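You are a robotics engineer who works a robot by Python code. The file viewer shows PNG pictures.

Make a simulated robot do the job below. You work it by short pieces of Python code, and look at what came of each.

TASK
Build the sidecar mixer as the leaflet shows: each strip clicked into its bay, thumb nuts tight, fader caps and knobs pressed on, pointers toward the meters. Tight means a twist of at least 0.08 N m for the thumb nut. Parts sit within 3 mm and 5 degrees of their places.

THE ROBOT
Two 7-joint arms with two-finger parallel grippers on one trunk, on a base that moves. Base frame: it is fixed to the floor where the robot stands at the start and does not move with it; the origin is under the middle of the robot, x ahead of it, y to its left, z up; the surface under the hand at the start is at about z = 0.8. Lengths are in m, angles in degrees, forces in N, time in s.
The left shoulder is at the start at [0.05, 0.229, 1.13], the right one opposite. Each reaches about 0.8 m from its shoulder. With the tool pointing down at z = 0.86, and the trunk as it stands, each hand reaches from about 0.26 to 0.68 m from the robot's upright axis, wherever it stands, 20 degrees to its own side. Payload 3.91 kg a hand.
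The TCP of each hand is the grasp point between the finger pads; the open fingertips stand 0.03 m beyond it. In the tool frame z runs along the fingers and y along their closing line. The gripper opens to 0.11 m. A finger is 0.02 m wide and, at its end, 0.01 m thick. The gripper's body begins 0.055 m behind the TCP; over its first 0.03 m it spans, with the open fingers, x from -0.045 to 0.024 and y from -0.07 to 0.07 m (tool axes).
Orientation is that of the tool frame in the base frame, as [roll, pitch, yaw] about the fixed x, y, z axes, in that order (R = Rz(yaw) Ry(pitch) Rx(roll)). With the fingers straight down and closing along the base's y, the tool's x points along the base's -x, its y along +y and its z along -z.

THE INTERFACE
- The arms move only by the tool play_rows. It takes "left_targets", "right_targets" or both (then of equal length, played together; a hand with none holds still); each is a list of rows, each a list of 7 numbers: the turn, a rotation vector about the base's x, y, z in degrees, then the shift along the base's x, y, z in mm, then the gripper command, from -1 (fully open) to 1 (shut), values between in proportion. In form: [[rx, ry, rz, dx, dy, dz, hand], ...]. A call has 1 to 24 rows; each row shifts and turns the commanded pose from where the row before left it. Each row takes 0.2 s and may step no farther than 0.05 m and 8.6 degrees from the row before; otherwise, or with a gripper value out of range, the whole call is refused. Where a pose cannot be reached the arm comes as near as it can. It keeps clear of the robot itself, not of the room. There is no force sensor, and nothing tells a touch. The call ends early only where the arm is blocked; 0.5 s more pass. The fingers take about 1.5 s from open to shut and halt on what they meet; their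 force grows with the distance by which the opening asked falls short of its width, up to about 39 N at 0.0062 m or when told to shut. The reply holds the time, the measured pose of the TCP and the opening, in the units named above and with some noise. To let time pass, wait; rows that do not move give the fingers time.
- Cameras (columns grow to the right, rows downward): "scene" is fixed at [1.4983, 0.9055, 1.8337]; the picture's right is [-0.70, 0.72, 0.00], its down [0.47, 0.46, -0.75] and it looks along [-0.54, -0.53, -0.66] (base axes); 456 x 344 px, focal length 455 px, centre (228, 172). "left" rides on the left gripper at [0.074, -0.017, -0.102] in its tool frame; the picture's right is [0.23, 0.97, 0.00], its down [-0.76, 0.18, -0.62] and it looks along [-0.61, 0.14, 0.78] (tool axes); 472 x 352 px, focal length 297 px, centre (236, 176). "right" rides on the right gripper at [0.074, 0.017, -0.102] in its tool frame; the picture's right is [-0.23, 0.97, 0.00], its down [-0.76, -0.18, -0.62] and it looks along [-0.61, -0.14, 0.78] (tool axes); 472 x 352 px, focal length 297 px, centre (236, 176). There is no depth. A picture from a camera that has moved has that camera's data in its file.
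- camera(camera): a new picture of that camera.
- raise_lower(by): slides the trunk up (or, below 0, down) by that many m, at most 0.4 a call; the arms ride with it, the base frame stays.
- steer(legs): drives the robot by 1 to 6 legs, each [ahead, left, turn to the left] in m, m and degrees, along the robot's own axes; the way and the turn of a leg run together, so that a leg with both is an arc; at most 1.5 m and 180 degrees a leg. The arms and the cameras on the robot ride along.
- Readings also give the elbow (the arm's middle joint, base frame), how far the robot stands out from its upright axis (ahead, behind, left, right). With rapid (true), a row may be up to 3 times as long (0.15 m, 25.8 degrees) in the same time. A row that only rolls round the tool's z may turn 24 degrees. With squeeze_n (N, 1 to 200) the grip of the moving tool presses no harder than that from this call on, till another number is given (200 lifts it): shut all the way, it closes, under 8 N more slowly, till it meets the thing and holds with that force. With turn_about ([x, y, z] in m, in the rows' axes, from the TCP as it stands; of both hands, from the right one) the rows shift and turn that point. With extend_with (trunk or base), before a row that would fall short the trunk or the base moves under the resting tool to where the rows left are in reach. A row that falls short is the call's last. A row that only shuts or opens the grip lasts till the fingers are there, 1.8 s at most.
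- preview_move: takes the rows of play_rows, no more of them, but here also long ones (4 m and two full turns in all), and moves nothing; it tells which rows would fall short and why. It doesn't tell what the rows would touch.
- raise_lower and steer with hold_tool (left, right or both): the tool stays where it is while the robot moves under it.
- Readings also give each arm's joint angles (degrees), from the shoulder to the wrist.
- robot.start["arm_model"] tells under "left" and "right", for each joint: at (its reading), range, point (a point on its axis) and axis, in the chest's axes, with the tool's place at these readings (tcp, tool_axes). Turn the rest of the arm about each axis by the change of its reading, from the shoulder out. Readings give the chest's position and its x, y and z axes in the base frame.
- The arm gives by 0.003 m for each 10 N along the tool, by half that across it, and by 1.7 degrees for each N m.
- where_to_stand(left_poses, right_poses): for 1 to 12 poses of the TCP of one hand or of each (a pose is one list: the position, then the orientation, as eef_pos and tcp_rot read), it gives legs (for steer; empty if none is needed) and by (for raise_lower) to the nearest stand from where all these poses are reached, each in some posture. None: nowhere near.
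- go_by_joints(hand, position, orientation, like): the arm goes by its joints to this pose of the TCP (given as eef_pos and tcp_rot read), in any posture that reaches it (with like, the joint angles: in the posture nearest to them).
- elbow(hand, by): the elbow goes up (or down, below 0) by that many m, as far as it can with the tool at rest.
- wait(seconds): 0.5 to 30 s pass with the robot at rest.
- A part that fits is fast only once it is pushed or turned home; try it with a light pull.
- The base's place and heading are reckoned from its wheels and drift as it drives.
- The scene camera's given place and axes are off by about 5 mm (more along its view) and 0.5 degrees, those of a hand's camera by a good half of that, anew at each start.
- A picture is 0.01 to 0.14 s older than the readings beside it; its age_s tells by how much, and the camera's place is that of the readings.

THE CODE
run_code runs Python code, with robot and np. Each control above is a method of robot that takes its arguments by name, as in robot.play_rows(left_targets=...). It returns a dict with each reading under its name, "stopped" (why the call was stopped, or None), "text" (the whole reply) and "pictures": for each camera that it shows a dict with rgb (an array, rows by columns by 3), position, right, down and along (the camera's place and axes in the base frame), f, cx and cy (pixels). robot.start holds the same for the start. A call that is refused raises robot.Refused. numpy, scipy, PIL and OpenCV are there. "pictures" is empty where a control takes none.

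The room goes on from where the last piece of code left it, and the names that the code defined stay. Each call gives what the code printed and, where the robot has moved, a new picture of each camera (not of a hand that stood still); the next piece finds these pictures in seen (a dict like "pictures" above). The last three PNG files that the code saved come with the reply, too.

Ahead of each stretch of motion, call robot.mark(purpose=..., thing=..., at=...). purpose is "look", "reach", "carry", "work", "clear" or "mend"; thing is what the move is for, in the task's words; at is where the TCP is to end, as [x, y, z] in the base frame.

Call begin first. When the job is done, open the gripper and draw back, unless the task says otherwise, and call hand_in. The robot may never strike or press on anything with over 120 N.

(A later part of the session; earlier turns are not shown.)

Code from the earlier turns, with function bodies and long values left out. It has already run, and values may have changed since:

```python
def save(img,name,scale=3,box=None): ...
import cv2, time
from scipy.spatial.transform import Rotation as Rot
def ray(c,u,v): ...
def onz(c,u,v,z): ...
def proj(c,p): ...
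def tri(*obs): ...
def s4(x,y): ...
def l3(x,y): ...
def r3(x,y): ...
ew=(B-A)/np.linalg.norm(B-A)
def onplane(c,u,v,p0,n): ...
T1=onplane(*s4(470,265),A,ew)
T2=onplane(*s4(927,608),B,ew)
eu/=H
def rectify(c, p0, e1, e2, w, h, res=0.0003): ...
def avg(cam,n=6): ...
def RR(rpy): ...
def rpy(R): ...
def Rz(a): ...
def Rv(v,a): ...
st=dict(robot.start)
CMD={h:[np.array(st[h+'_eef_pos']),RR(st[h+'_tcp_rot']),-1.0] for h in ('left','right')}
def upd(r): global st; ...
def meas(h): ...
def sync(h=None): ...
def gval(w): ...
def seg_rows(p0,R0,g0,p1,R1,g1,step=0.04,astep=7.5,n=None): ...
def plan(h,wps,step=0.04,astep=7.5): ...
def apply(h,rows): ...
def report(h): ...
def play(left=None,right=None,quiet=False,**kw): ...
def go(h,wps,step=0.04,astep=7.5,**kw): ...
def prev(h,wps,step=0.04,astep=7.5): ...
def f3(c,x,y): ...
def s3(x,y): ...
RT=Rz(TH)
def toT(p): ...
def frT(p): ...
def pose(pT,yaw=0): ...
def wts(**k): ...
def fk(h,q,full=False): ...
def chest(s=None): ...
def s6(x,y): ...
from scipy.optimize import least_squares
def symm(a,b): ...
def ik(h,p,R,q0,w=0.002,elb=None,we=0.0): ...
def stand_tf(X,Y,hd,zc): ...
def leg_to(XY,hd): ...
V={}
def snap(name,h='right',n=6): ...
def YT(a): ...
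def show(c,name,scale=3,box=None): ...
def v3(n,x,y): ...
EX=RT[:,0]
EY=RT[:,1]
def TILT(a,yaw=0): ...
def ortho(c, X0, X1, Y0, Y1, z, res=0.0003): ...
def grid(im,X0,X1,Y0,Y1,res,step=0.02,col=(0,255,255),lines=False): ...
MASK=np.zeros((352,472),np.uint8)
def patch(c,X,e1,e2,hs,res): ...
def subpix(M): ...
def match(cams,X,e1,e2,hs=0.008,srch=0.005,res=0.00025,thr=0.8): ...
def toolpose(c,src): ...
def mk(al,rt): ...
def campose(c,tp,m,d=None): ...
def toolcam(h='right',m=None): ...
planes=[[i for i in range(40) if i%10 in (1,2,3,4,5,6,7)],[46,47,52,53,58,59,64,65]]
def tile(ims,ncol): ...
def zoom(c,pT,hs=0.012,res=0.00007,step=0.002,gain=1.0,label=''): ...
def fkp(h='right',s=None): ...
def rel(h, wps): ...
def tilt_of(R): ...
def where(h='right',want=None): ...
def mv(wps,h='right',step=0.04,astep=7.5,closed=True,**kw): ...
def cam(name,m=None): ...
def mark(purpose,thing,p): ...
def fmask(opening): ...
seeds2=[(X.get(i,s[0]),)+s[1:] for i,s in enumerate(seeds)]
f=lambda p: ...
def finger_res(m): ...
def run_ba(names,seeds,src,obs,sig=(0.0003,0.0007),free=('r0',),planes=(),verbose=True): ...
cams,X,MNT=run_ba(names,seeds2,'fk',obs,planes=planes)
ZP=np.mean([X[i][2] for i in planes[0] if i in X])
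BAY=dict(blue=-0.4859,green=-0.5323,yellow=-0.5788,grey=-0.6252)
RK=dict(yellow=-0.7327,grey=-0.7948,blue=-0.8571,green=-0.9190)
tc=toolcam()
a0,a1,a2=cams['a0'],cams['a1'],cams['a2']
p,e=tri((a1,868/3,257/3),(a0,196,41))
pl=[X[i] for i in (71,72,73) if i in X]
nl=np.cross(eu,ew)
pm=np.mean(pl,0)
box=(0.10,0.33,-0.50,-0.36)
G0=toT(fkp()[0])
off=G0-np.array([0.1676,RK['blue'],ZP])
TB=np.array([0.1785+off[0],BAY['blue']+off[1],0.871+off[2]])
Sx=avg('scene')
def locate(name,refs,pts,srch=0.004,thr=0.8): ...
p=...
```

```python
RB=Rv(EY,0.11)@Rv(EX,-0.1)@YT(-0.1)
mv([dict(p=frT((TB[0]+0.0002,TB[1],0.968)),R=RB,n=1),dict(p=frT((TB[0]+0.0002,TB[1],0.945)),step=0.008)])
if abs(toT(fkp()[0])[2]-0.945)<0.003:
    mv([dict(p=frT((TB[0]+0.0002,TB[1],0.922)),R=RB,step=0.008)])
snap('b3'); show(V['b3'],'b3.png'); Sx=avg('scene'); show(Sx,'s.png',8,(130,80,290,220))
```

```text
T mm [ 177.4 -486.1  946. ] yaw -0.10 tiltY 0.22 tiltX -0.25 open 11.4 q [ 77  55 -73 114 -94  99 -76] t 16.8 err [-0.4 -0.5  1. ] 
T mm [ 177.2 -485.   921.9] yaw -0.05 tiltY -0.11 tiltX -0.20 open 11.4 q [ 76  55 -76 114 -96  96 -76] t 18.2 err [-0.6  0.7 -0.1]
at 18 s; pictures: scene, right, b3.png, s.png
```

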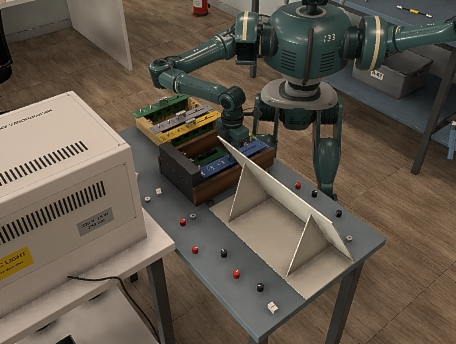

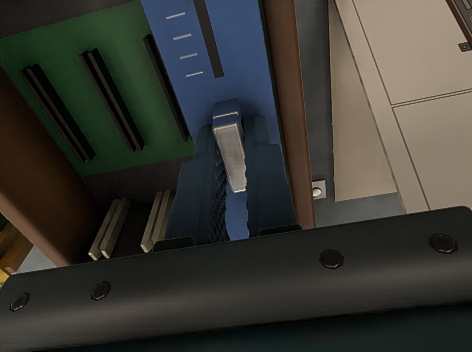

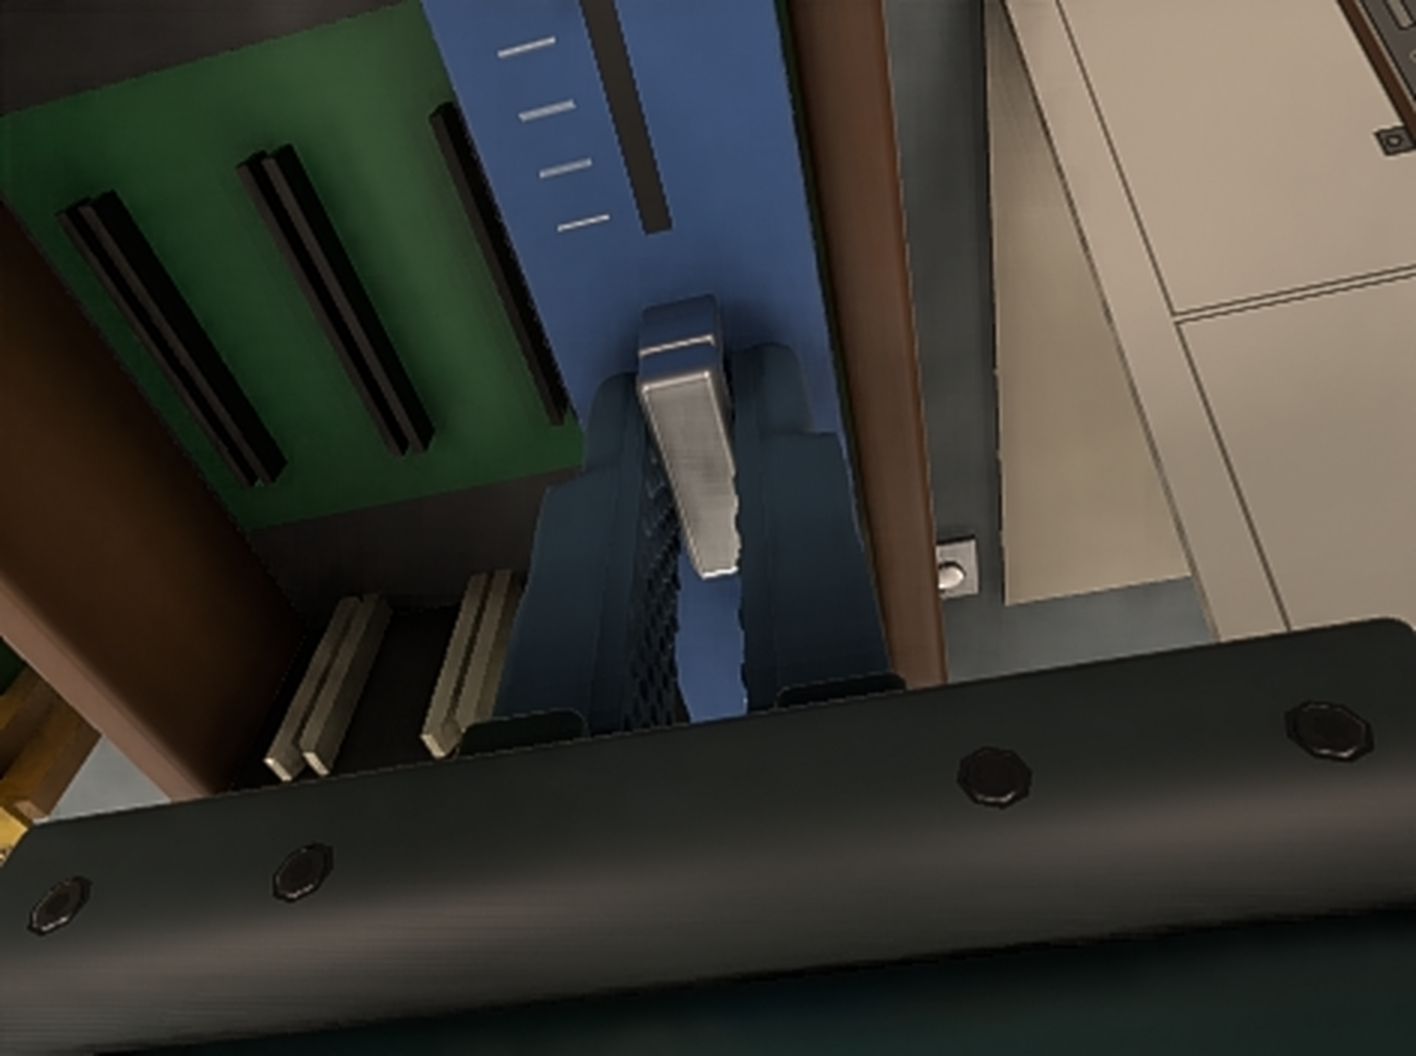

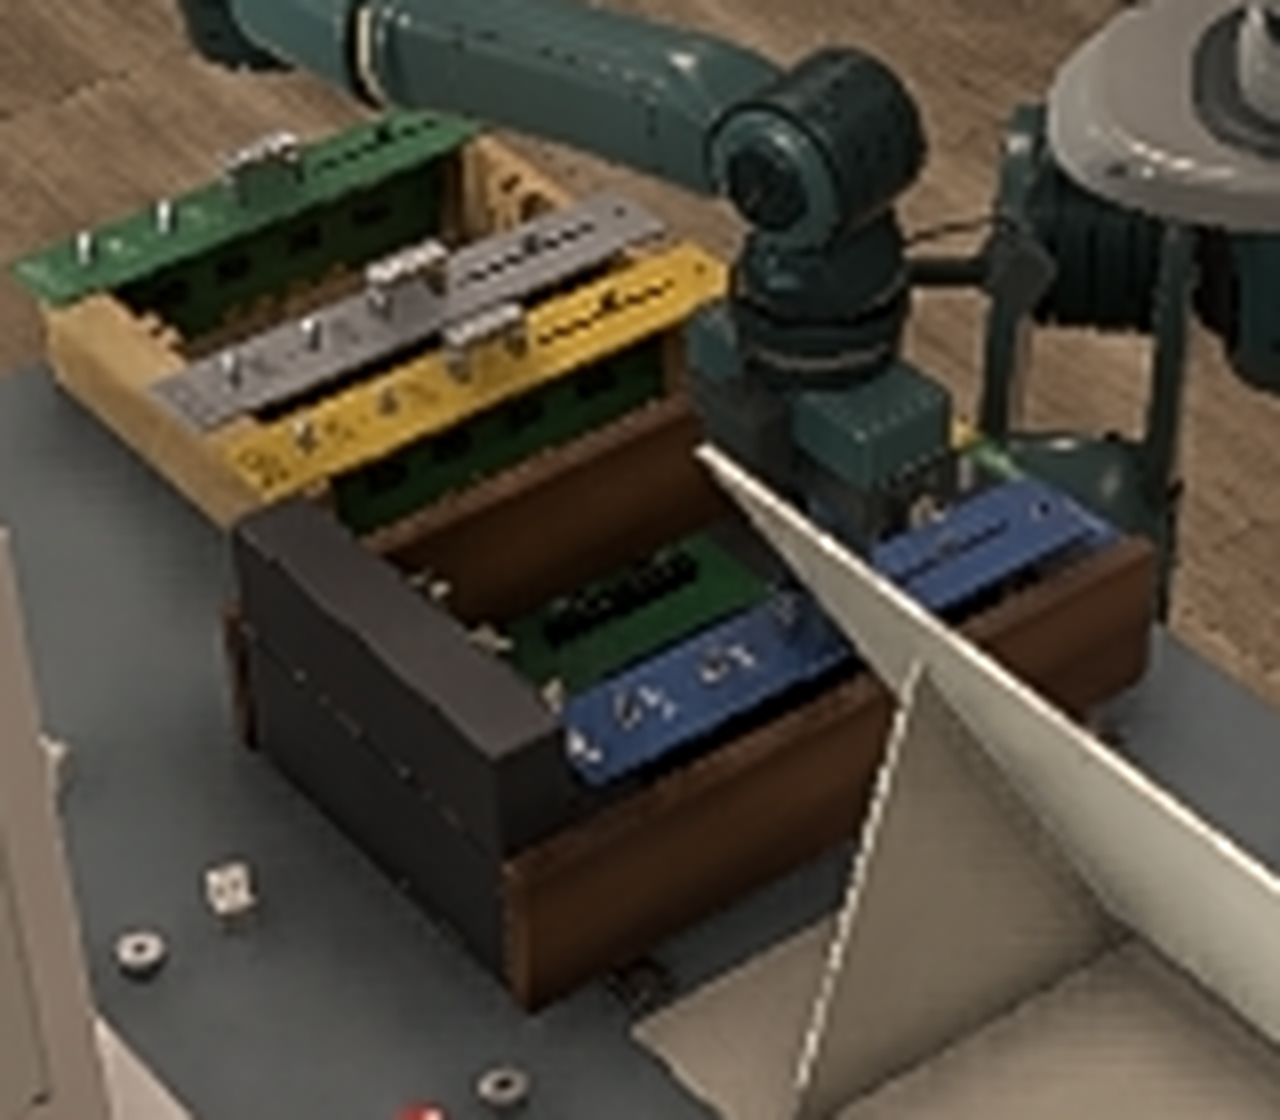

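```python
def defl(h='right'): return RT.T@(fkp(h)[0]-CMD[h][0])
def nudge(dT,n=1,h='right',g=None,**kw):
    w=dict(p=CMD[h][0]+RT@np.array(dT,float),n=n)
    if g is not None: w['g']=g
    r=go(h,[w],quiet=True,**kw); return r
d0=defl(); print(d0*1000)
mark('work','blue strip',frT(TB))
nudge((0.0004,-0.0006,-0.012),3); where(); print('defl',(defl()-d0)*1000)
for k in range(5):
    nudge((0,0,-0.003)); where(); d=(defl()-d0)*1000; print('cmd z',CMD['right'][0][2],'defl',d)
    if d[2]>6 or st['stopped']: break
snap('b4'); show(V['b4'],'b4.png'); Sx=avg('scene'); show(Sx,'s.png',8,(130,80,290,220))
```

```text
[0.8924 0.8521 1.3763]
T mm [ 177.9 -485.6  911.1] yaw -0.04 tiltY -0.03 tiltX 0.10 open 11.4 q [ 75  55 -77 114 -98  94 -76] t 19.2 
defl [0.2718 0.0459 1.2158]
T mm [ 178.6 -486.   909.2] yaw -0.05 tiltY 0.04 tiltX 0.21 open 11.4 q [ 74  55 -77 114 -98  94 -77] t 19.6 
cmd z 0.9055254393029445 defl [ 0.9489 -0.4048  2.2769]
T mm [ 177.1 -485.8  909.1] yaw -0.06 tiltY 0.03 tiltX 0.23 open 11.4 q [ 74  55 -77 114 -98  94 -77] t 20.1 
cmd z 0.9025254393029445 defl [-0.561  -0.1428  5.2243]
T mm [ 177.5 -486.7  908.3] yaw -0.04 tiltY 0.06 tiltX 0.23 open 11.4 q [ 74  55 -77 114 -98  94 -77] t 20.5 
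cmd z 0.8995254393029445 defl [-0.1188 -1.0601  7.393 ]
at 21 s; pictures: scene, right, b4.png, s.png
```

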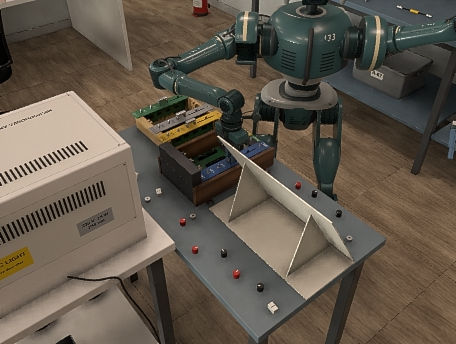

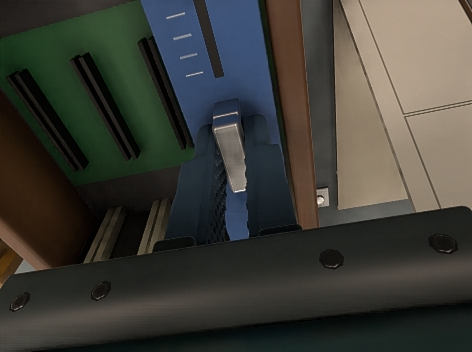

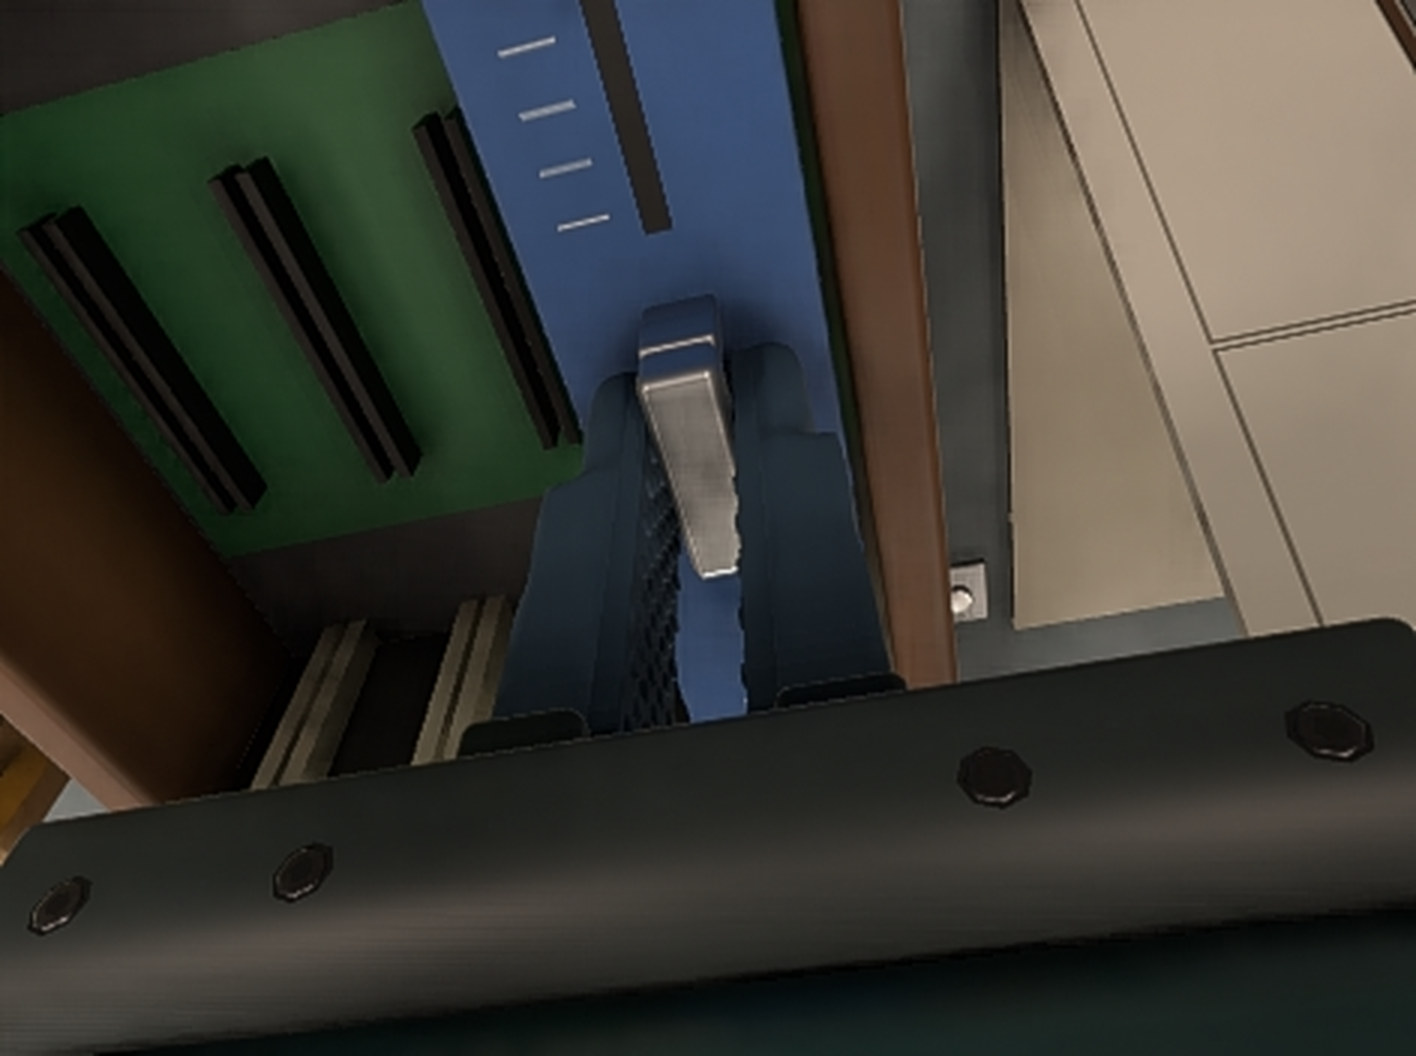

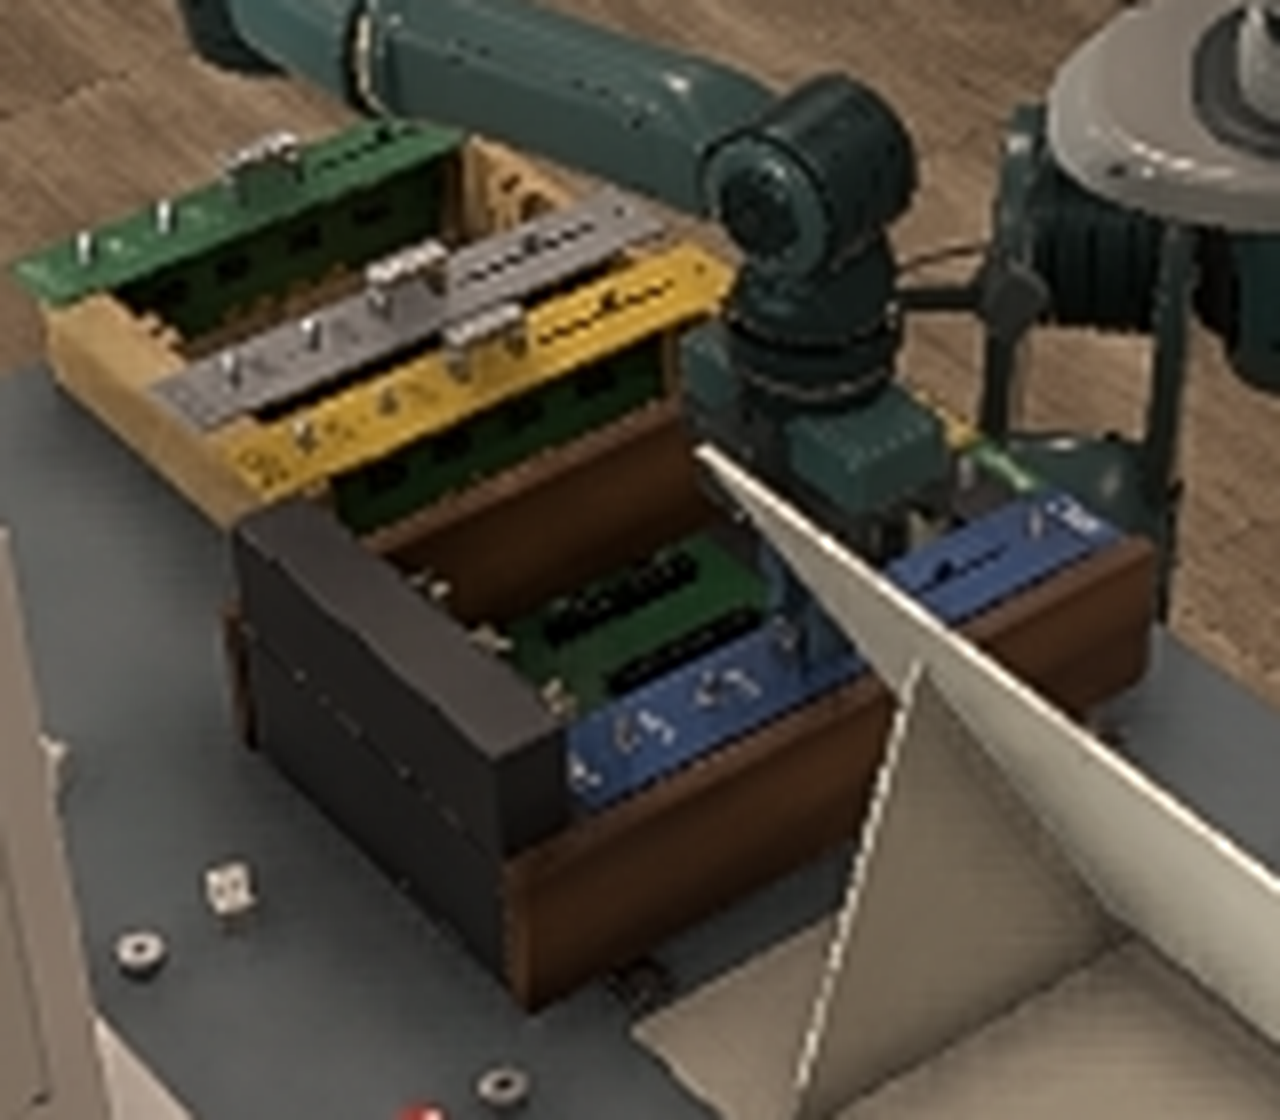

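```python
ims=[]
for z in (0.866,0.869,0.872):
    for k in ('a1','a2'):
        ims.append(zoom(cams[k],(0.072,-0.649,z),gain=2.0,label=k))
        ims.append(zoom(cams[k],(0.072,-0.462,z),gain=2.0,label=k))
save(tile(ims,4),'g.png',1)
for k in ('a1','a2'): print(toT(cams[k]['position']))
for pT,hs in [((0.072,-0.649,0.868),0.004),((0.072,-0.462,0.868),0.004),((0.042,-0.509,0.868),0.003),((0.042,-0.603,0.868),0.003),((0.283,-0.462,0.868),0.004)]:
    o=match({k:cams[k] for k in ('a0','a1','a2','a3','r0')},frT(pT),EX,EY,hs,0.003,thr=0.7)
    if o: p,e=tri(*[(cams[k],*v) for k,v in o.items()]); print(pT,np.round(toT(p)*1000,1),list(o),e)
```

```text
[-0.0078 -0.5124  1.1885]
[ 0.0021 -0.5885  1.129 ]
(0.072, -0.649, 0.868) [  71.4 -648.5  870.6] ['a2', 'a1', 'r0'] [array([-0.1,  0.1]), array([ 0.1, -0.1]), array([0., 0.])]
(0.072, -0.462, 0.868) [  71.5 -463.3  869.9] ['a2', 'a1', 'r0'] [array([-0.5,  0.1]), array([ 0.3, -0.3]), array([0. , 0.3])]
(0.042, -0.509, 0.868) [  41.5 -508.9  870.3] ['a1', 'r0'] [array([ 0.1, -0.2]), array([-0.1,  0.1])]
(0.042, -0.603, 0.868) [  42.3 -603.2  868. ] ['a2', 'r0'] [array([-0.2,  0.5]), array([ 0.2, -0.2])]
(0.283, -0.462, 0.868) [ 279.4 -463.9  871.8] ['a2', 'a0', 'a1'] [array([-0.1,  0.3]), array([ 0.3, -0.1]), array([-0.1, -0. ])]
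at 21 s; pictures: g.png
```

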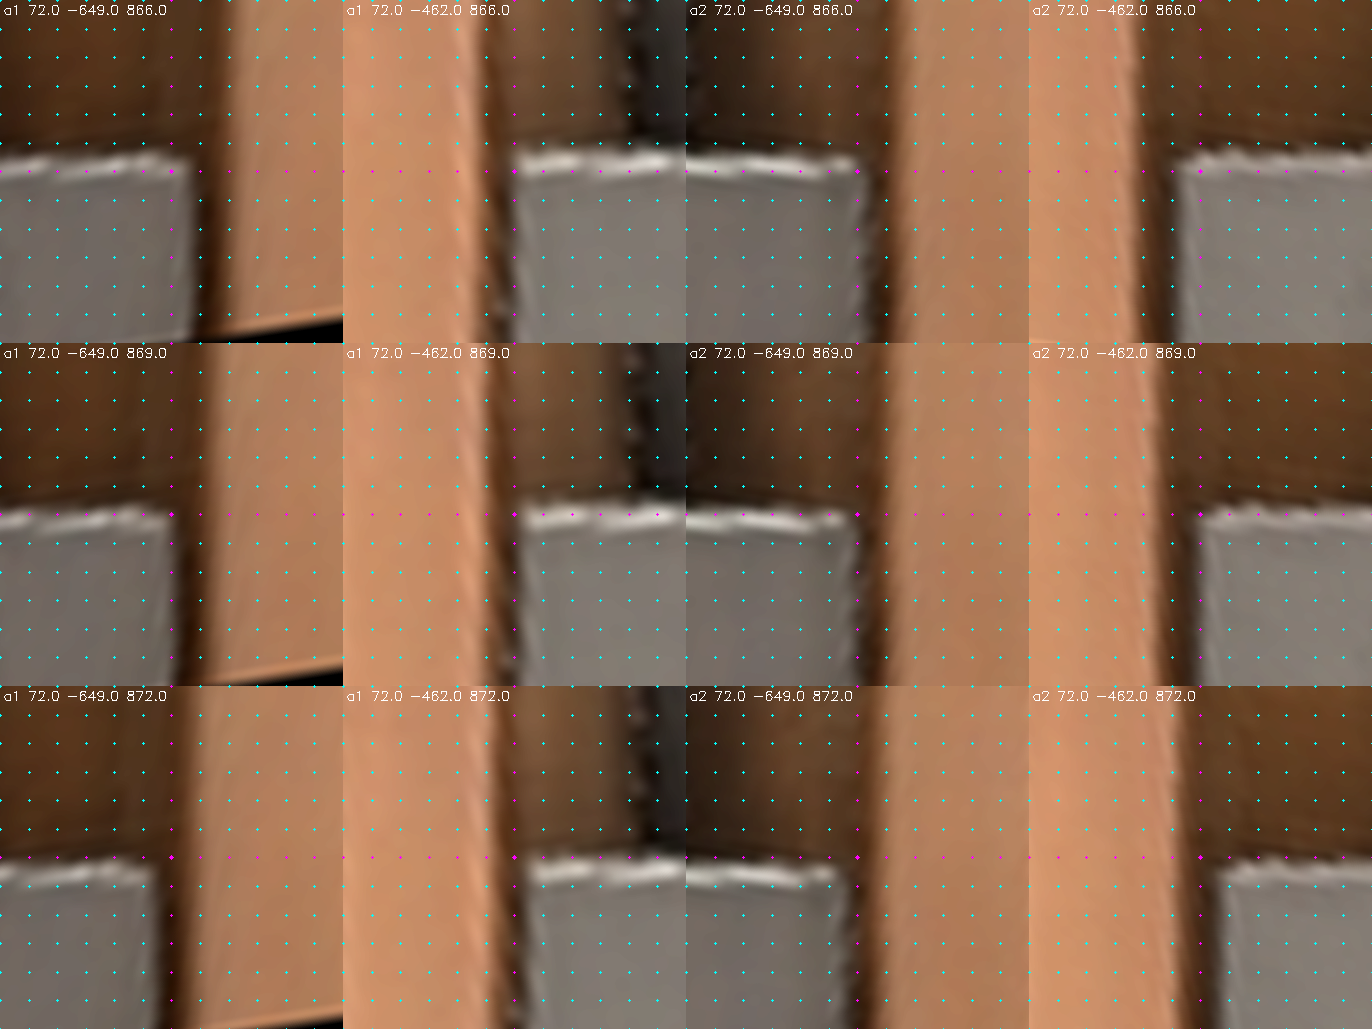

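```python
def zmix(h='right'): return (fkp(h)[0][2]+st[h+'_eef_pos'][2])/2
for k in range(3):
    nudge((0,0,-0.003)); where(); d=(defl()-d0)*1000; print('cmd z',CMD['right'][0][2],'defl',d,st['right_eef_pos'])
    if d[2]>14 or st['stopped'] or fkp()[0][2]<0.906: break
snap('b5'); show(V['b5'],'b5.png')
```

```text
T mm [ 178.5 -486.1  908.8] yaw -0.17 tiltY -0.03 tiltX 0.28 open 11.4 q [ 74  55 -77 114 -98  94 -77] t 20.9 
cmd z 0.8965254393029445 defl [ 0.8561 -0.4843 10.8882] [0.6559, 0.1181, 0.9088]
T mm [ 178.1 -486.4  908.5] yaw -0.08 tiltY -0.19 tiltX 0.28 open 11.5 q [ 74  55 -77 114 -98  94 -77] t 21.3 
cmd z 0.8935254393029445 defl [ 0.4515 -0.7596 13.5797] [0.6558, 0.1181, 0.9088]
T mm [ 178.2 -486.4  908.8] yaw -0.08 tiltY -0.49 tiltX 0.33 open 11.5 q [ 74  55 -77 114 -99  93 -77] t 21.8 
cmd z 0.8905254393029445 defl [ 0.5467 -0.7708 16.857 ] [0.6558, 0.119, 0.9076]
at 22 s; pictures: scene, b5.png
```

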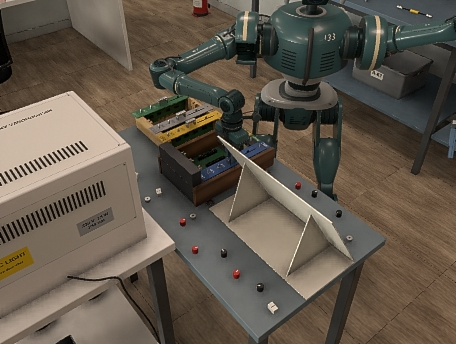

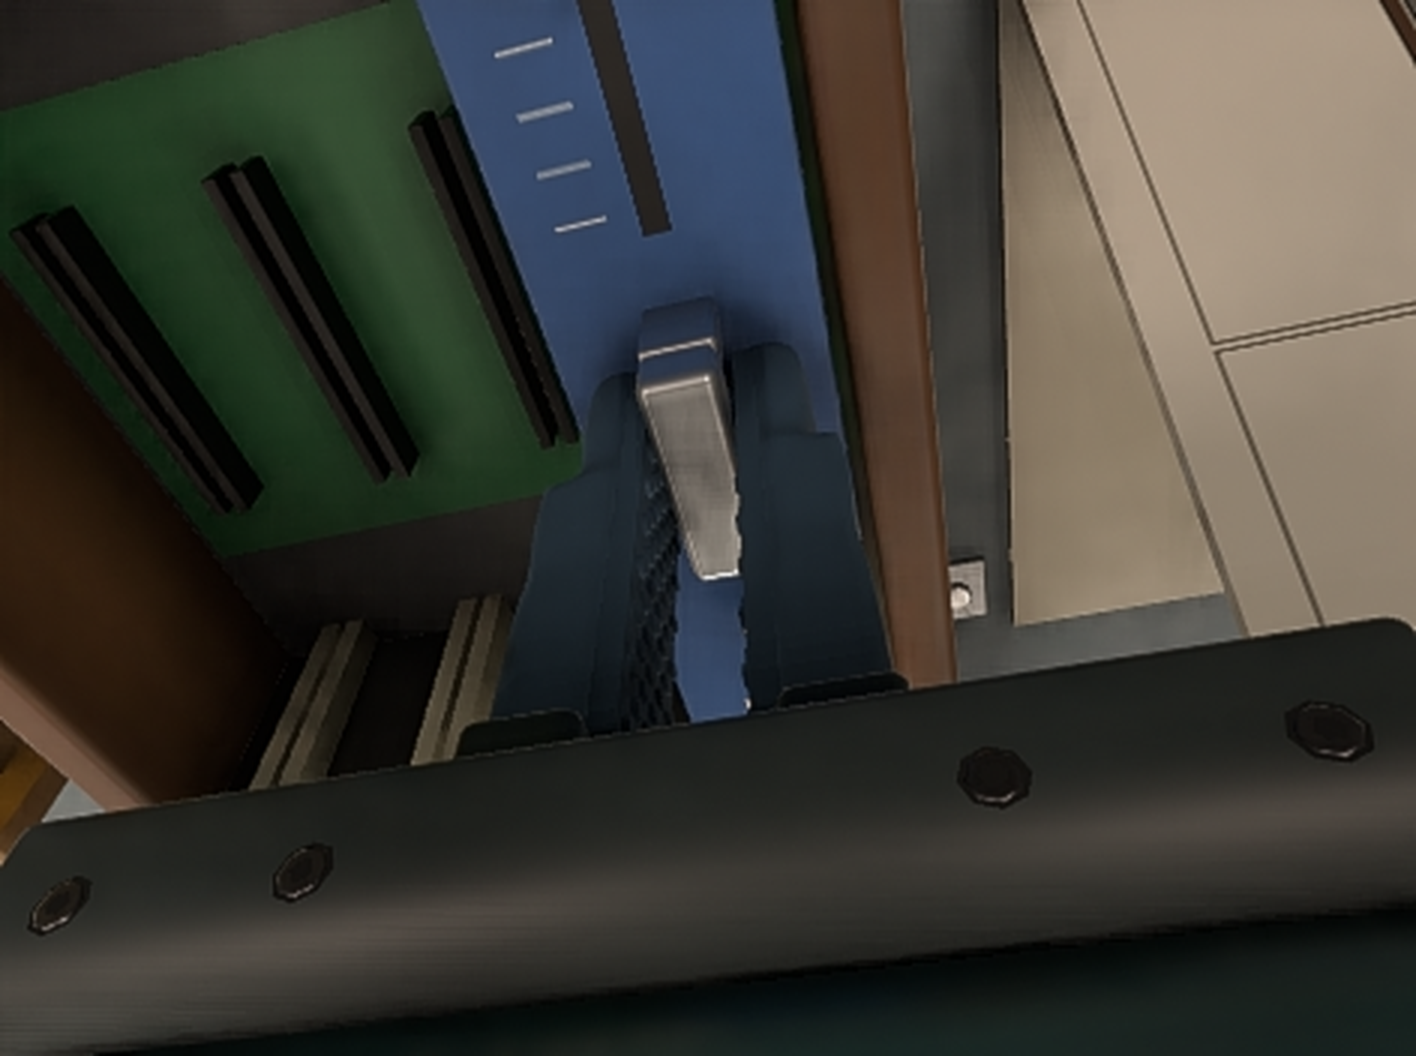

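```python
def stripmask(name):
    m=fmask(V[name]['st']['right_opening'])
    cv2.fillPoly(m,[np.round(np.array([(410,0),(790,0),(900,700),(600,760),(575,440)])/3).astype(np.int32)],255); return m
for k in ('b1','b2','b3','b4','b5'): V[k]['mask']=stripmask(k)
V['b0']['mask']=fmask(0.0362)
for k in ('b0','b1','b2','b3','b4','b5'): cams[k]=cam(k)
names=['a0','a1','a2','a3','a4','a5','r0','b0','b1','b2','b3','b4','b5']
seeds3=[(X.get(i,s[0]),)+s[1:] for i,s in enumerate(seeds2)]
n0=len(seeds3)
for Y in BAY.values():
    for Xc in (0.1365,0.217): seeds3.append((frT((Xc,Y,0.816)),EX,EY,0.006))
for Y in (-0.60,-0.556): 
    pass
for p in [(0.1145,-0.647,0.8072),(0.239,-0.647,0.8072),(0.333,-0.419,0.803),(0.3,-0.44,0.804)]: seeds3.append((frT(p),EX,EY,0.006))
for p in [(0.1835,-0.409,0.893),(0.2275,-0.409,0.968)]: seeds3.append((frT(p),ew,eu,0.007))
obs3=[match(cams,*s,srch=0.0025,thr=0.75) for s in seeds3]
t0=time.time()
cams3,X3,M3=run_ba(names,seeds3,'fk',obs3,planes=planes,sig=(0.0006,0.001)); print(time.time()-t0)
for k in ('b0','b1','b2','b3','b4','b5'): print(k,np.round(toT(cams3[k]['tp'][0])*1000,1),[i for i,o in enumerate(obs3) if k in o])
```

```text
fk cost 227.3 nobs 259 med px 0.05271735792051402 mount mm [1.5134 0.4185 2.1274] deg [-0.2137  0.0762  0.094 ] finger [ 0.2  0.   0.1  0.6  0.   0.1  0.2  0.4 -0.1 -0.7 -0.1 -0.1 -0.2 -0.5]
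   a0 18 [ 1.45 -0.05 -0.15] [-0.01 -0.03 -0.  ]
   a1 34 [ 0.02 -0.1   0.53] [ 0.02 -0.09  0.07]
   a2 37 [ 0.04 -0.3   0.35] [-0.02  0.01 -0.  ]
   a3 31 [-0.03  0.34 -0.15] [-0.03 -0.01  0.05]
   a4 18 [-0.44  0.12 -0.27] [-0.02  0.02  0.02]
   a5 12 [-0.09  0.18 -0.79] [-0.01 -0.01 -0.  ]
   r0 41 [1.57 2.53 0.63] [-0.01  0.01  0.71]
   b0 11 [ 0.5  -0.14  0.93] [0.05 0.   0.06]
   b1 6 [ 0.1  -0.02  1.12] [ 0.01 -0.01 -0.01]
   b2 17 [-0.24 -0.18  0.44] [-0.    0.03  0.01]
   b3 12 [-0.61 -0.38 -1.47] [ 0.01 -0.01 -0.04]
   b4 11 [ 0.39  0.33 -0.47] [ 0.04  0.02 -0.08]
   b5 11 [-0.35  0.2  -1.86] [ 0.07  0.02 -0.09]
planes [np.float64(0.8741), np.float64(0.8681)]
15.305283069610596
b0 [ 167.2 -857.5  907.3] [14, 23, 24, 25, 33, 34, 85, 86, 87, 88, 89]
b1 [ 166.8 -856.9  907.5] [14, 33, 34, 85, 86, 89]
b2 [ 179.3 -486.3  979.9] [7, 40, 42, 60, 61, 65, 67, 73, 82, 95, 96, 97, 98, 99, 100, 101, 103]
b3 [ 176.7 -485.5  920.4] [42, 60, 61, 66, 67, 82, 95, 96, 97, 98, 100, 103]
b4 [ 177.9 -486.3  907.8] [42, 60, 61, 66, 67, 82, 95, 96, 98, 100, 103]
b5 [ 177.8 -486.2  906.9] [42, 60, 61, 66, 67, 82, 95, 96, 98, 100, 103]
at 22 s; pictures: none, as the robot has not moved
```

```python
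def pnp(name,X3=None,idx=None,mask=None,refs=('a1','a2','a3','b2','b4')):
    c=cam(name); c['mask']=V[name].get('mask',mask)
    Ps=[];Us=[]
    for i in idx:
        if i not in X3: continue
        for rf in refs:
            if rf not in obs3[i]: continue
            o=match({'n':c,'r':cams3[rf]},X3[i],*seeds3[i][1:4],0.003,thr=0.8)
            if o: Ps.append(X3[i]); Us.append(o['n']+(obs3[i][rf]-o['r'])); break
    Ps=np.array(Ps);Us=np.array(Us); tp=toolpose(V[name],'fk')
    f=lambda d: np.r_[((proj(campose(V[name],tp,M3,d),Ps)-Us)/0.15).ravel(),d/np.r_[[0.001]*3,[0.001]*3]]
    r=least_squares(f,np.zeros(6),loss='soft_l1',x_scale=0.001)
    print(name,len(Ps),'T',np.round(toT(tp[0]+r.x[:3])*1000,1),'d',np.round(r.x[:3]*1000,1),np.round(np.degrees(r.x[3:]),2))
nudge((0,0,0.0185),2); where(); print(CMD['right'][0][2],(defl()-d0)*1000,st['right_eef_pos'])
snap('b6'); V['b6']['mask']=stripmask('b6')
pnp('b6',X3,[42,60,61,66,67,82,95,96,98,100,103],refs=('b4',))
```

```text
T mm [ 177.2 -486.2  906.6] yaw -0.07 tiltY -0.39 tiltX -0.05 open 11.5 q [ 74  55 -77 114 -98  94 -76] t 22.5 
0.9090254393029444 [-0.4636 -0.641  -3.7654] [0.6558, 0.1191, 0.9073]
b6 11 T [ 177.7 -486.3  906.8] d [ 0.6 -0.2  0.1] [ 0.14  0.08 -0.01]
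at 23 s; pictures: scene
```

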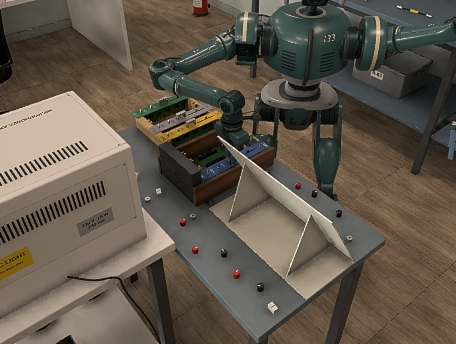

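```python
def curT(h='right'): return toT(fkp(h)[0])
def to_strip(col):
    HB=frT((0.1676,RK[col],0.9085)); p=curT()
    return [dict(p=frT((0.175,p[1]-0.03,0.955)),step=0.03),dict(p=frT((0.170,RK[col]+0.03,0.955)),R=YT(-0.2),step=0.048),dict(p=HB+[0,0,0.028],step=0.02)]
mark('clear','blue strip',frT(curT()+[0,0,0.03]))
mv([dict(g=gval(0.034),n=1)],closed=False)
w=[dict(p=frT(curT()+[0,0,0.03]),step=0.02)]+to_strip('green')
prev('right',rel('right',w+[dict(p=frT((0.1676,RK['green'],0.9085)))]))
```

```text
T mm [ 178.9 -485.2  911.6] yaw -0.08 tiltY 0.06 tiltX 0.21 open 34.5 q [ 75  55 -77 114 -98  94 -77] t 23.5 
15 every row is in reach
at 24 s; pictures: scene, right
```

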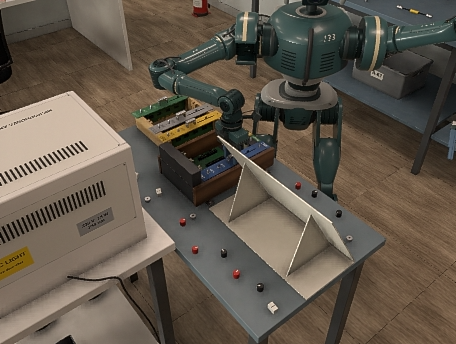

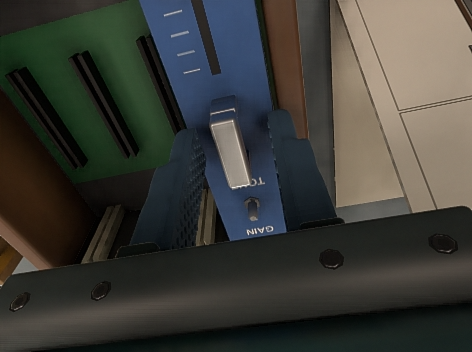

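```python
snap('b7')
mark('reach','green strip',frT((0.1676,RK['green'],0.9085)))
mv(w); snap('c0')
def handle_off(name,col,z=0.898):
    c=cam(name); c['mask']=fmask(V[name]['st']['right_opening'])
    ds=[]
    for (Xs,dy,zz,hs) in [(0.137,-0.003,ZP,0.007),(0.122,-0.009,ZP,0.006),(0.153,0,z,0.006),(0.183,0,z,0.006),(0.249,0,ZP,0.007)]:
        Xp=frT((Xs,RK[col]+dy,zz))
        for rf in ('a5','a4','a3'):
            o=match({'n':c,'r':cams[rf]},Xp,EX,EY,hs,0.003,thr=0.8)
            if o: ds.append(toT(onz(c,*o['n'],zz))-toT(onz(cams[rf],*o['r'],zz))); break
    print(np.round(np.array(ds)[:,:2]*1000,2).tolist())
    return np.median(ds,0)
dd=handle_off('c0','green'); print(dd)
save(tile([zoom(cam('c0'),(0.1676,RK['green'],0.898),0.024,0.0001,0.002)],1),'h.png',1)
```

```text
T mm [ 165.5 -919.   934.2] yaw -0.04 tiltY 0.04 tiltX -0.04 open 34.5 q [  78  144  -89  129  -86   79 -149] t 26.8 err [-2.1  0.  -2.3] 
[[-0.67, 0.6], [-0.69, 0.69], [-0.72, 0.71], [-0.76, 0.45]]
[-0.0007  0.0006  0.    ]
at 27 s; pictures: scene, right, h.png
```

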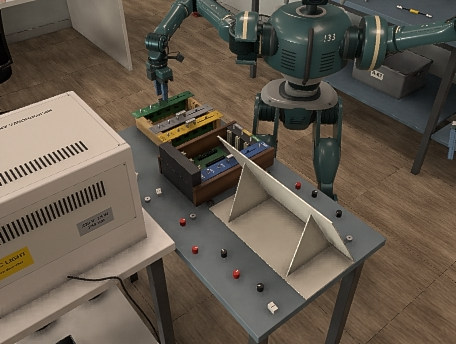

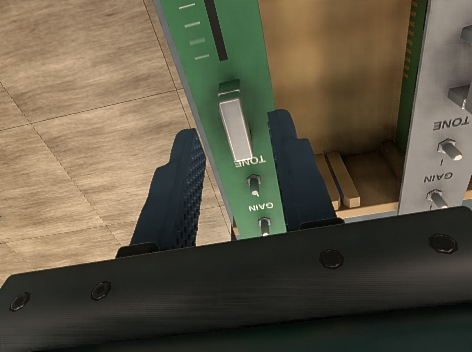

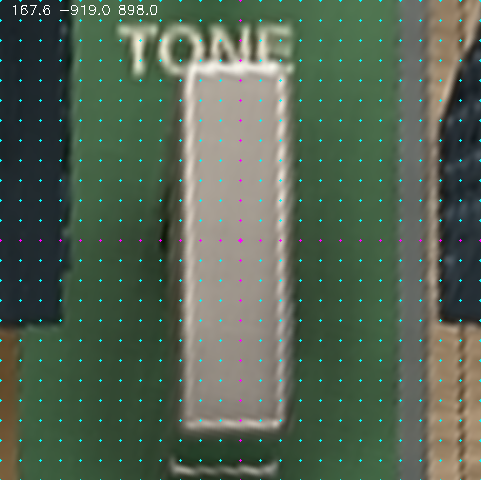

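```python
for k in ('a0','a1','a2','a3','a4','a5','b0','b2','b3'):
    pt_,Rt_=cams3[k]['tp']; s=k
    for src in ('fk','read','cam','cmd','mix'):
        p,R=V[k]['cmd'][:2] if src=='cmd' else toolpose(V[k],src)
        s+=' |%s %s'%(src,np.round(RT.T@(p-pt_)*1000,1))
    print(s)
    s='   '
    for src in ('fk','read','cam','cmd','mix'):
        p,R=V[k]['cmd'][:2] if src=='cmd' else toolpose(V[k],src)
        s+=' |%s %s'%(src,np.round(RT.T@Rot.from_matrix(R@Rt_.T).as_rotvec(degrees=True),2))
    print(s)
print(toT(CMD['right'][0]),toT(st['right_eef_pos']))
```

```text
a0 |fk [-1.4 -0.1  0.2] |read [-1.6 -0.4 -0.8] |cam [-2.4 -0.3  2.7] |cmd [-1.6 -0.4 -0.8] |mix [-1.8 -0.3  0.7]
    |fk [0.01 0.03 0.  ] |read [ 0.08 -0.03  0.02] |cam [ 0.17 -0.03  0.07] |cmd [ 0.08 -0.03  0.02] |mix [ 0.08 -0.01  0.03]
a1 |fk [-0.   0.1 -0.5] |read [-0.6 -0.4 -0.7] |cam [-1.7  0.7  2. ] |cmd [0.4 0.4 0.6] |mix [-0.8  0.1  0.3]
    |fk [-0.03  0.09 -0.07] |read [-0.01  0.14 -0.04] |cam [-0.01  0.12  0.07] |cmd [-0.18  0.29  0.06] |mix [-0.02  0.12 -0.02]
a2 |fk [-0.1  0.3 -0.4] |read [-0.9 -0.1 -0.5] |cam [-1.2 -0.6  2.7] |cmd [ 0.8 -0.7  0.4] |mix [-0.7 -0.1  0.6]
    |fk [ 0.02 -0.    0.  ] |read [0.05 0.   0.05] |cam [ 0.01 -0.06  0.03] |cmd [-0.36  0.07  0.25] |mix [ 0.02 -0.02  0.03]
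a3 |fk [ 0.1 -0.3  0.2] |read [0.3 0.3 0.7] |cam [-0.9 -0.7  2.5] |cmd [-0.8 -1.9 -1. ] |mix [-0.2 -0.3  1.1]
    |fk [ 0.03  0.02 -0.05] |read [ 0.04  0.03 -0.1 ] |cam [ 0.1   0.02 -0.11] |cmd [-0.15 -0.37 -0.15] |mix [ 0.06  0.02 -0.09]
a4 |fk [ 0.5 -0.1  0.3] |read [-0.5  0.2  0.3] |cam [-1.4 -1.1  1.2] |cmd [-1.2 -0.3  0. ] |mix [-0.5 -0.3  0.6]
    |fk [ 0.02 -0.02 -0.02] |read [ 0.17 -0.17 -0.  ] |cam [ 0.09 -0.06 -0.12] |cmd [-0.12 -0.07 -0.14] |mix [ 0.1  -0.08 -0.05]
a5 |fk [ 0.1 -0.2  0.8] |read [0.  0.2 0.8] |cam [-2.5 -0.6  2.4] |cmd [-0.7 -1.   0.1] |mix [-0.8 -0.2  1.3]
    |fk [0.01 0.01 0.  ] |read [-0.01  0.12 -0.19] |cam [ 0.03 -0.03 -0.13] |cmd [-0.05 -0.13 -0.31] |mix [ 0.01  0.03 -0.1 ]
b0 |fk [-0.5  0.1 -0.9] |read [-0.4 -0.4  0.3] |cam [-0.3 -0.5  4. ] |cmd [-0.4 -0.4 -0. ] |mix [-0.4 -0.2  1.1]
    |fk [-0.05 -0.01 -0.06] |read [-0.11 -0.02  0.02] |cam [-0.05 -0.03 -0.1 ] |cmd [ 0.03 -0.26 -0.19] |mix [-0.07 -0.02 -0.04]
b2 |fk [ 0.2  0.2 -0.4] |read [-0.7 -0.3 -0.9] |cam [-1.3  0.   1.7] |cmd [-1.6 -0.4 -0.9] |mix [-0.6 -0.   0.1]
    |fk [ 0.01 -0.03 -0.01] |read [-0.05  0.   -0.04] |cam [-0.04  0.12  0.03] |cmd [0.03 0.05 0.03] |mix [-0.03  0.03 -0.01]
b3 |fk [0.6 0.4 1.5] |read [-0.5 -1.4  0.7] |cam [-2.1 -0.7  3.2] |cmd [-0.3 -0.4  0.1] |mix [-0.7 -0.6  1.8]
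    |fk [-0.02  0.01  0.04] |read [-0.01  0.02 -0.01] |cam [-0.07 -0.01  0.01] |cmd [0.26 0.2  0.03] |mix [-0.03  0.01  0.01]
[ 0.1654 -0.9202  0.934 ] [ 0.1659 -0.9195  0.9354]
at 27 s; pictures: none, as the robot has not moved
```

```python
CAMOFF=np.array([0.0015,-0.0004,-0.0025])
_tp=toolpose
def toolpose(c,src):
    if src!='est': return _tp(c,src)
    a=[_tp(c,k) for k in ('fk','read','cam')]
    R=Rot.from_matrix([x[1] for x in a]).mean([2,1,1]).as_matrix()
    return (a[0][0]+a[1][0]+RT@[0.0004,0.0002,0]+a[2][0]-R@CAMOFF)/3,R
fk_only=fkp
_cache={}
def fkp(h='right',s=None):
    key=(h,st['time'])
    if key not in _cache:
        c=dict(robot.camera(camera=h)['pictures'][h]); c['st']=st; c['h']=h; _cache[key]=toolpose(c,'est')
    return _cache[key]
def cam(name,m=None):
    c=V[name]; return campose(c,toolpose(c,'est'),MNT if m is None else m)
where(); dd=handle_off('c0','green')
def grab_strip(col,dd):
    mv([dict(p=frT((0.1672+dd[0]*0.7,RK[col]+dd[1]*0.7,0.9078)),R=YT(-0.2),step=0.012)])
    mv([dict(g=1.0,n=1)],closed=False)
    snap(col+'_g'); V[col+'_g']['mask']=fmask(0.0115)
    return inhand(col+'_g')
def inhand(name,ref='b1'):
    # shift of the strip in the hand against the blue one, from the slot's end and the handle's end (tool frame)
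    out=[]
    for (x,z,hs) in ((0.031,0.0334,0.005),(0.0155,0.0095,0.005)):
        ims=[]
        for k in (ref,name):
            c=dict(toolcam()); c['rgb']=V[k]['rgb']; c['mask']=np.zeros_like(MASK)
            im,_=patch(c,np.array([x,0,z]),np.array([1.,0,0]),np.array([0,1.,0]),hs+(0.003 if k!=ref else 0),0.0001)
            g=cv2.GaussianBlur(im.max(2),(0,0),3); ims.append(g)
        s=subpix(cv2.matchTemplate(ims[1],ims[0],cv2.TM_CCOEFF_NORMED))
        out.append(None if s is None else (np.round((s[0]-30)*0.1,2),round(s[1],2)))
    print('in hand shift (tool x,y mm)',out); return out
def carry_strip(col,dx):
    G0=curT(); TB=np.array([0.1778+dx,BAY[col]+0.0002,0.9075])
    mark('carry',col+' strip',frT(TB))
    mv([dict(p=frT(G0+[0,0,0.03]),step=0.015),dict(p=frT(G0+[0,0,0.085]),step=0.03),dict(p=frT(G0+[0.005,0.02,0.106]),step=0.035),
        dict(p=frT((TB[0],TB[1]-0.03,1.014)),R=RB,step=0.045),dict(p=frT((TB[0],TB[1],1.0)),step=0.02),dict(p=frT((TB[0],TB[1],0.978)),step=0.012)])
    return TB
ih=grab_strip('green',dd); show(V['green_g'],'g.png')
```

```text
T mm [ 166.3 -919.5  934.6] yaw -0.05 tiltY 0.06 tiltX -0.02 open 34.5 q [  78  144  -89  129  -86   79 -149] t 26.8 
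[[0.28, 0.04], [0.29, 0.08], [0.28, 0.03], [0.48, -0.13]]
T mm [ 167.6 -918.6  907.9] yaw -0.53 tiltY 0.10 tiltX -0.17 open 34.5 q [  78  142  -94  128  -89   76 -148] t 27.9 err [0.2 0.4 0.1] 
T mm [ 167.6 -918.6  908. ] yaw -0.52 tiltY 0.10 tiltX -0.17 open 11.6 q [  78  142  -94  128  -89   76 -148] t 28.8 
in hand shift (tool x,y mm) [(array([ 0.43, -0.01]), 1.0), (array([0.45, 0.01]), 0.98)]
at 29 s; pictures: scene, right, g.png
```

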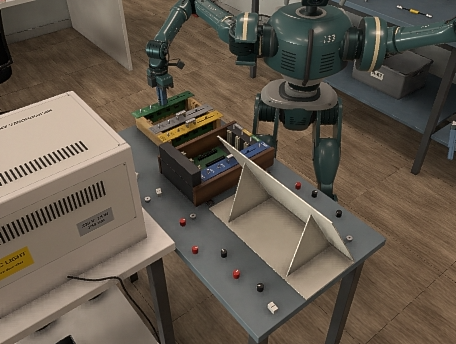

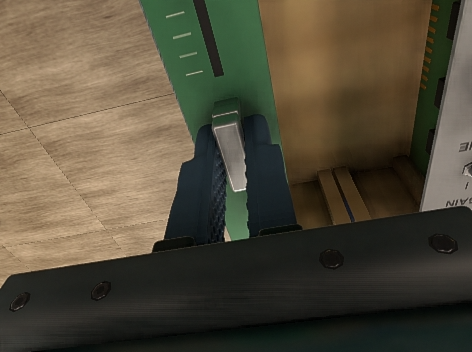

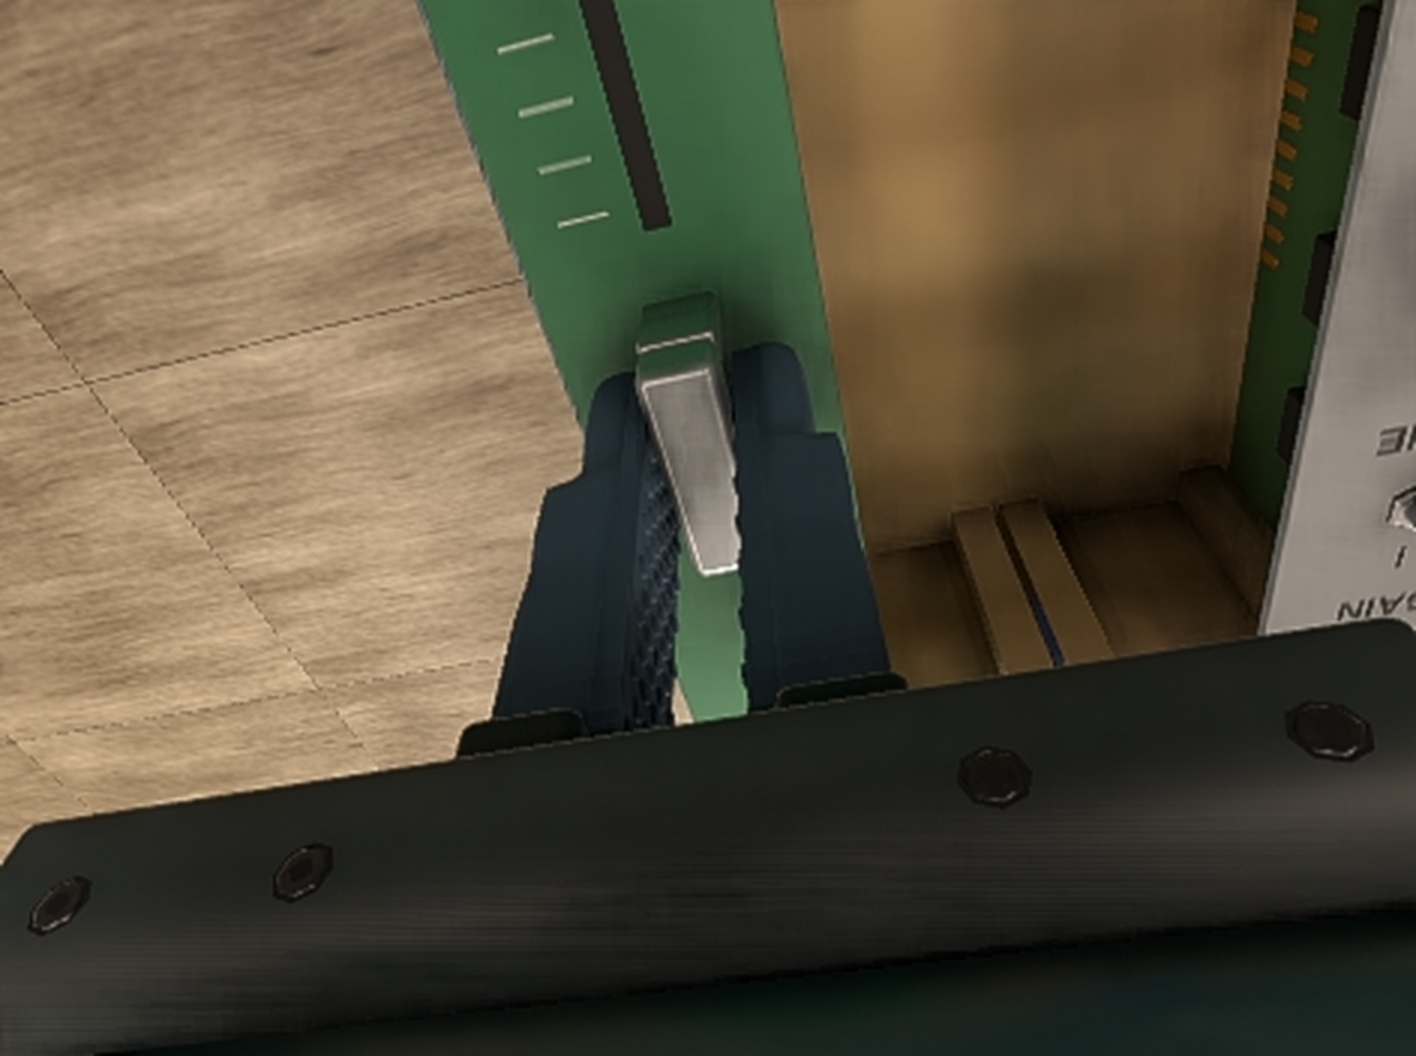

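```python
def insert_strip(col,TB):
    mv([dict(p=frT((TB[0],TB[1],0.968)),R=RB,n=1),dict(p=frT((TB[0],TB[1],0.925)),step=0.009)])
    if abs(curT()[2]-0.925)>0.003 or st['stopped']: print('not free'); return False
    d0=defl(); z0=curT()[2]
    mark('work',col+' strip',frT(TB))
    mv([dict(p=frT((TB[0],TB[1],0.911)),R=RB,step=0.006),dict(p=frT((TB[0],TB[1],0.8975)),step=0.004)])
    print('defl',(defl()-d0)*1000)
    snap(col+'_p')
    if curT()[2]>0.9098: print('high'); return False
    return d0
def pull_release(col,d0):
    z=curT()[2]; dz=(defl()-d0)[2]
    nudge((0,0,dz+0.0022),2); where(); print('pull defl',(defl()-d0)*1000)
    snap(col+'_q')
    return (defl()-d0)[2]<-0.001
TB=carry_strip('green',0.0003)
d0=insert_strip('green',TB)
if d0 is not False: print(pull_release('green',d0))
Sx=avg('scene'); show(Sx,'s.png',8,(130,80,290,220))
```

```text
T mm [ 180.1 -532.5  977.7] yaw -0.03 tiltY 0.01 tiltX -0.40 open 11.6 q [ 78  63 -68 120 -89 103 -78] t 32.6 err [ 2.  -0.4 -0.3] 
T mm [ 176.5 -532.   924.8] yaw -0.02 tiltY -0.04 tiltX 0.11 open 11.6 q [ 72  64 -71 122 -96  96 -78] t 34.2 err [-1.6  0.1 -0.2] 
T mm [ 177.5 -533.2  907.5] yaw -0.05 tiltY 0.09 tiltX 0.17 open 11.6 q [ 69  64 -72 121 -98  94 -79] t 35.8 err [-0.6 -1.1 10. ] 
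defl [-0.6281 -1.121  10.0272]
T mm [ 178.3 -533.1  907.9] yaw -0.06 tiltY 0.15 tiltX -0.02 open 11.6 q [ 70  64 -72 121 -98  94 -78] t 36.7 
pull defl [ 0.2248 -0.9923 -1.8102]
True
at 37 s; pictures: scene, right, s.png
```

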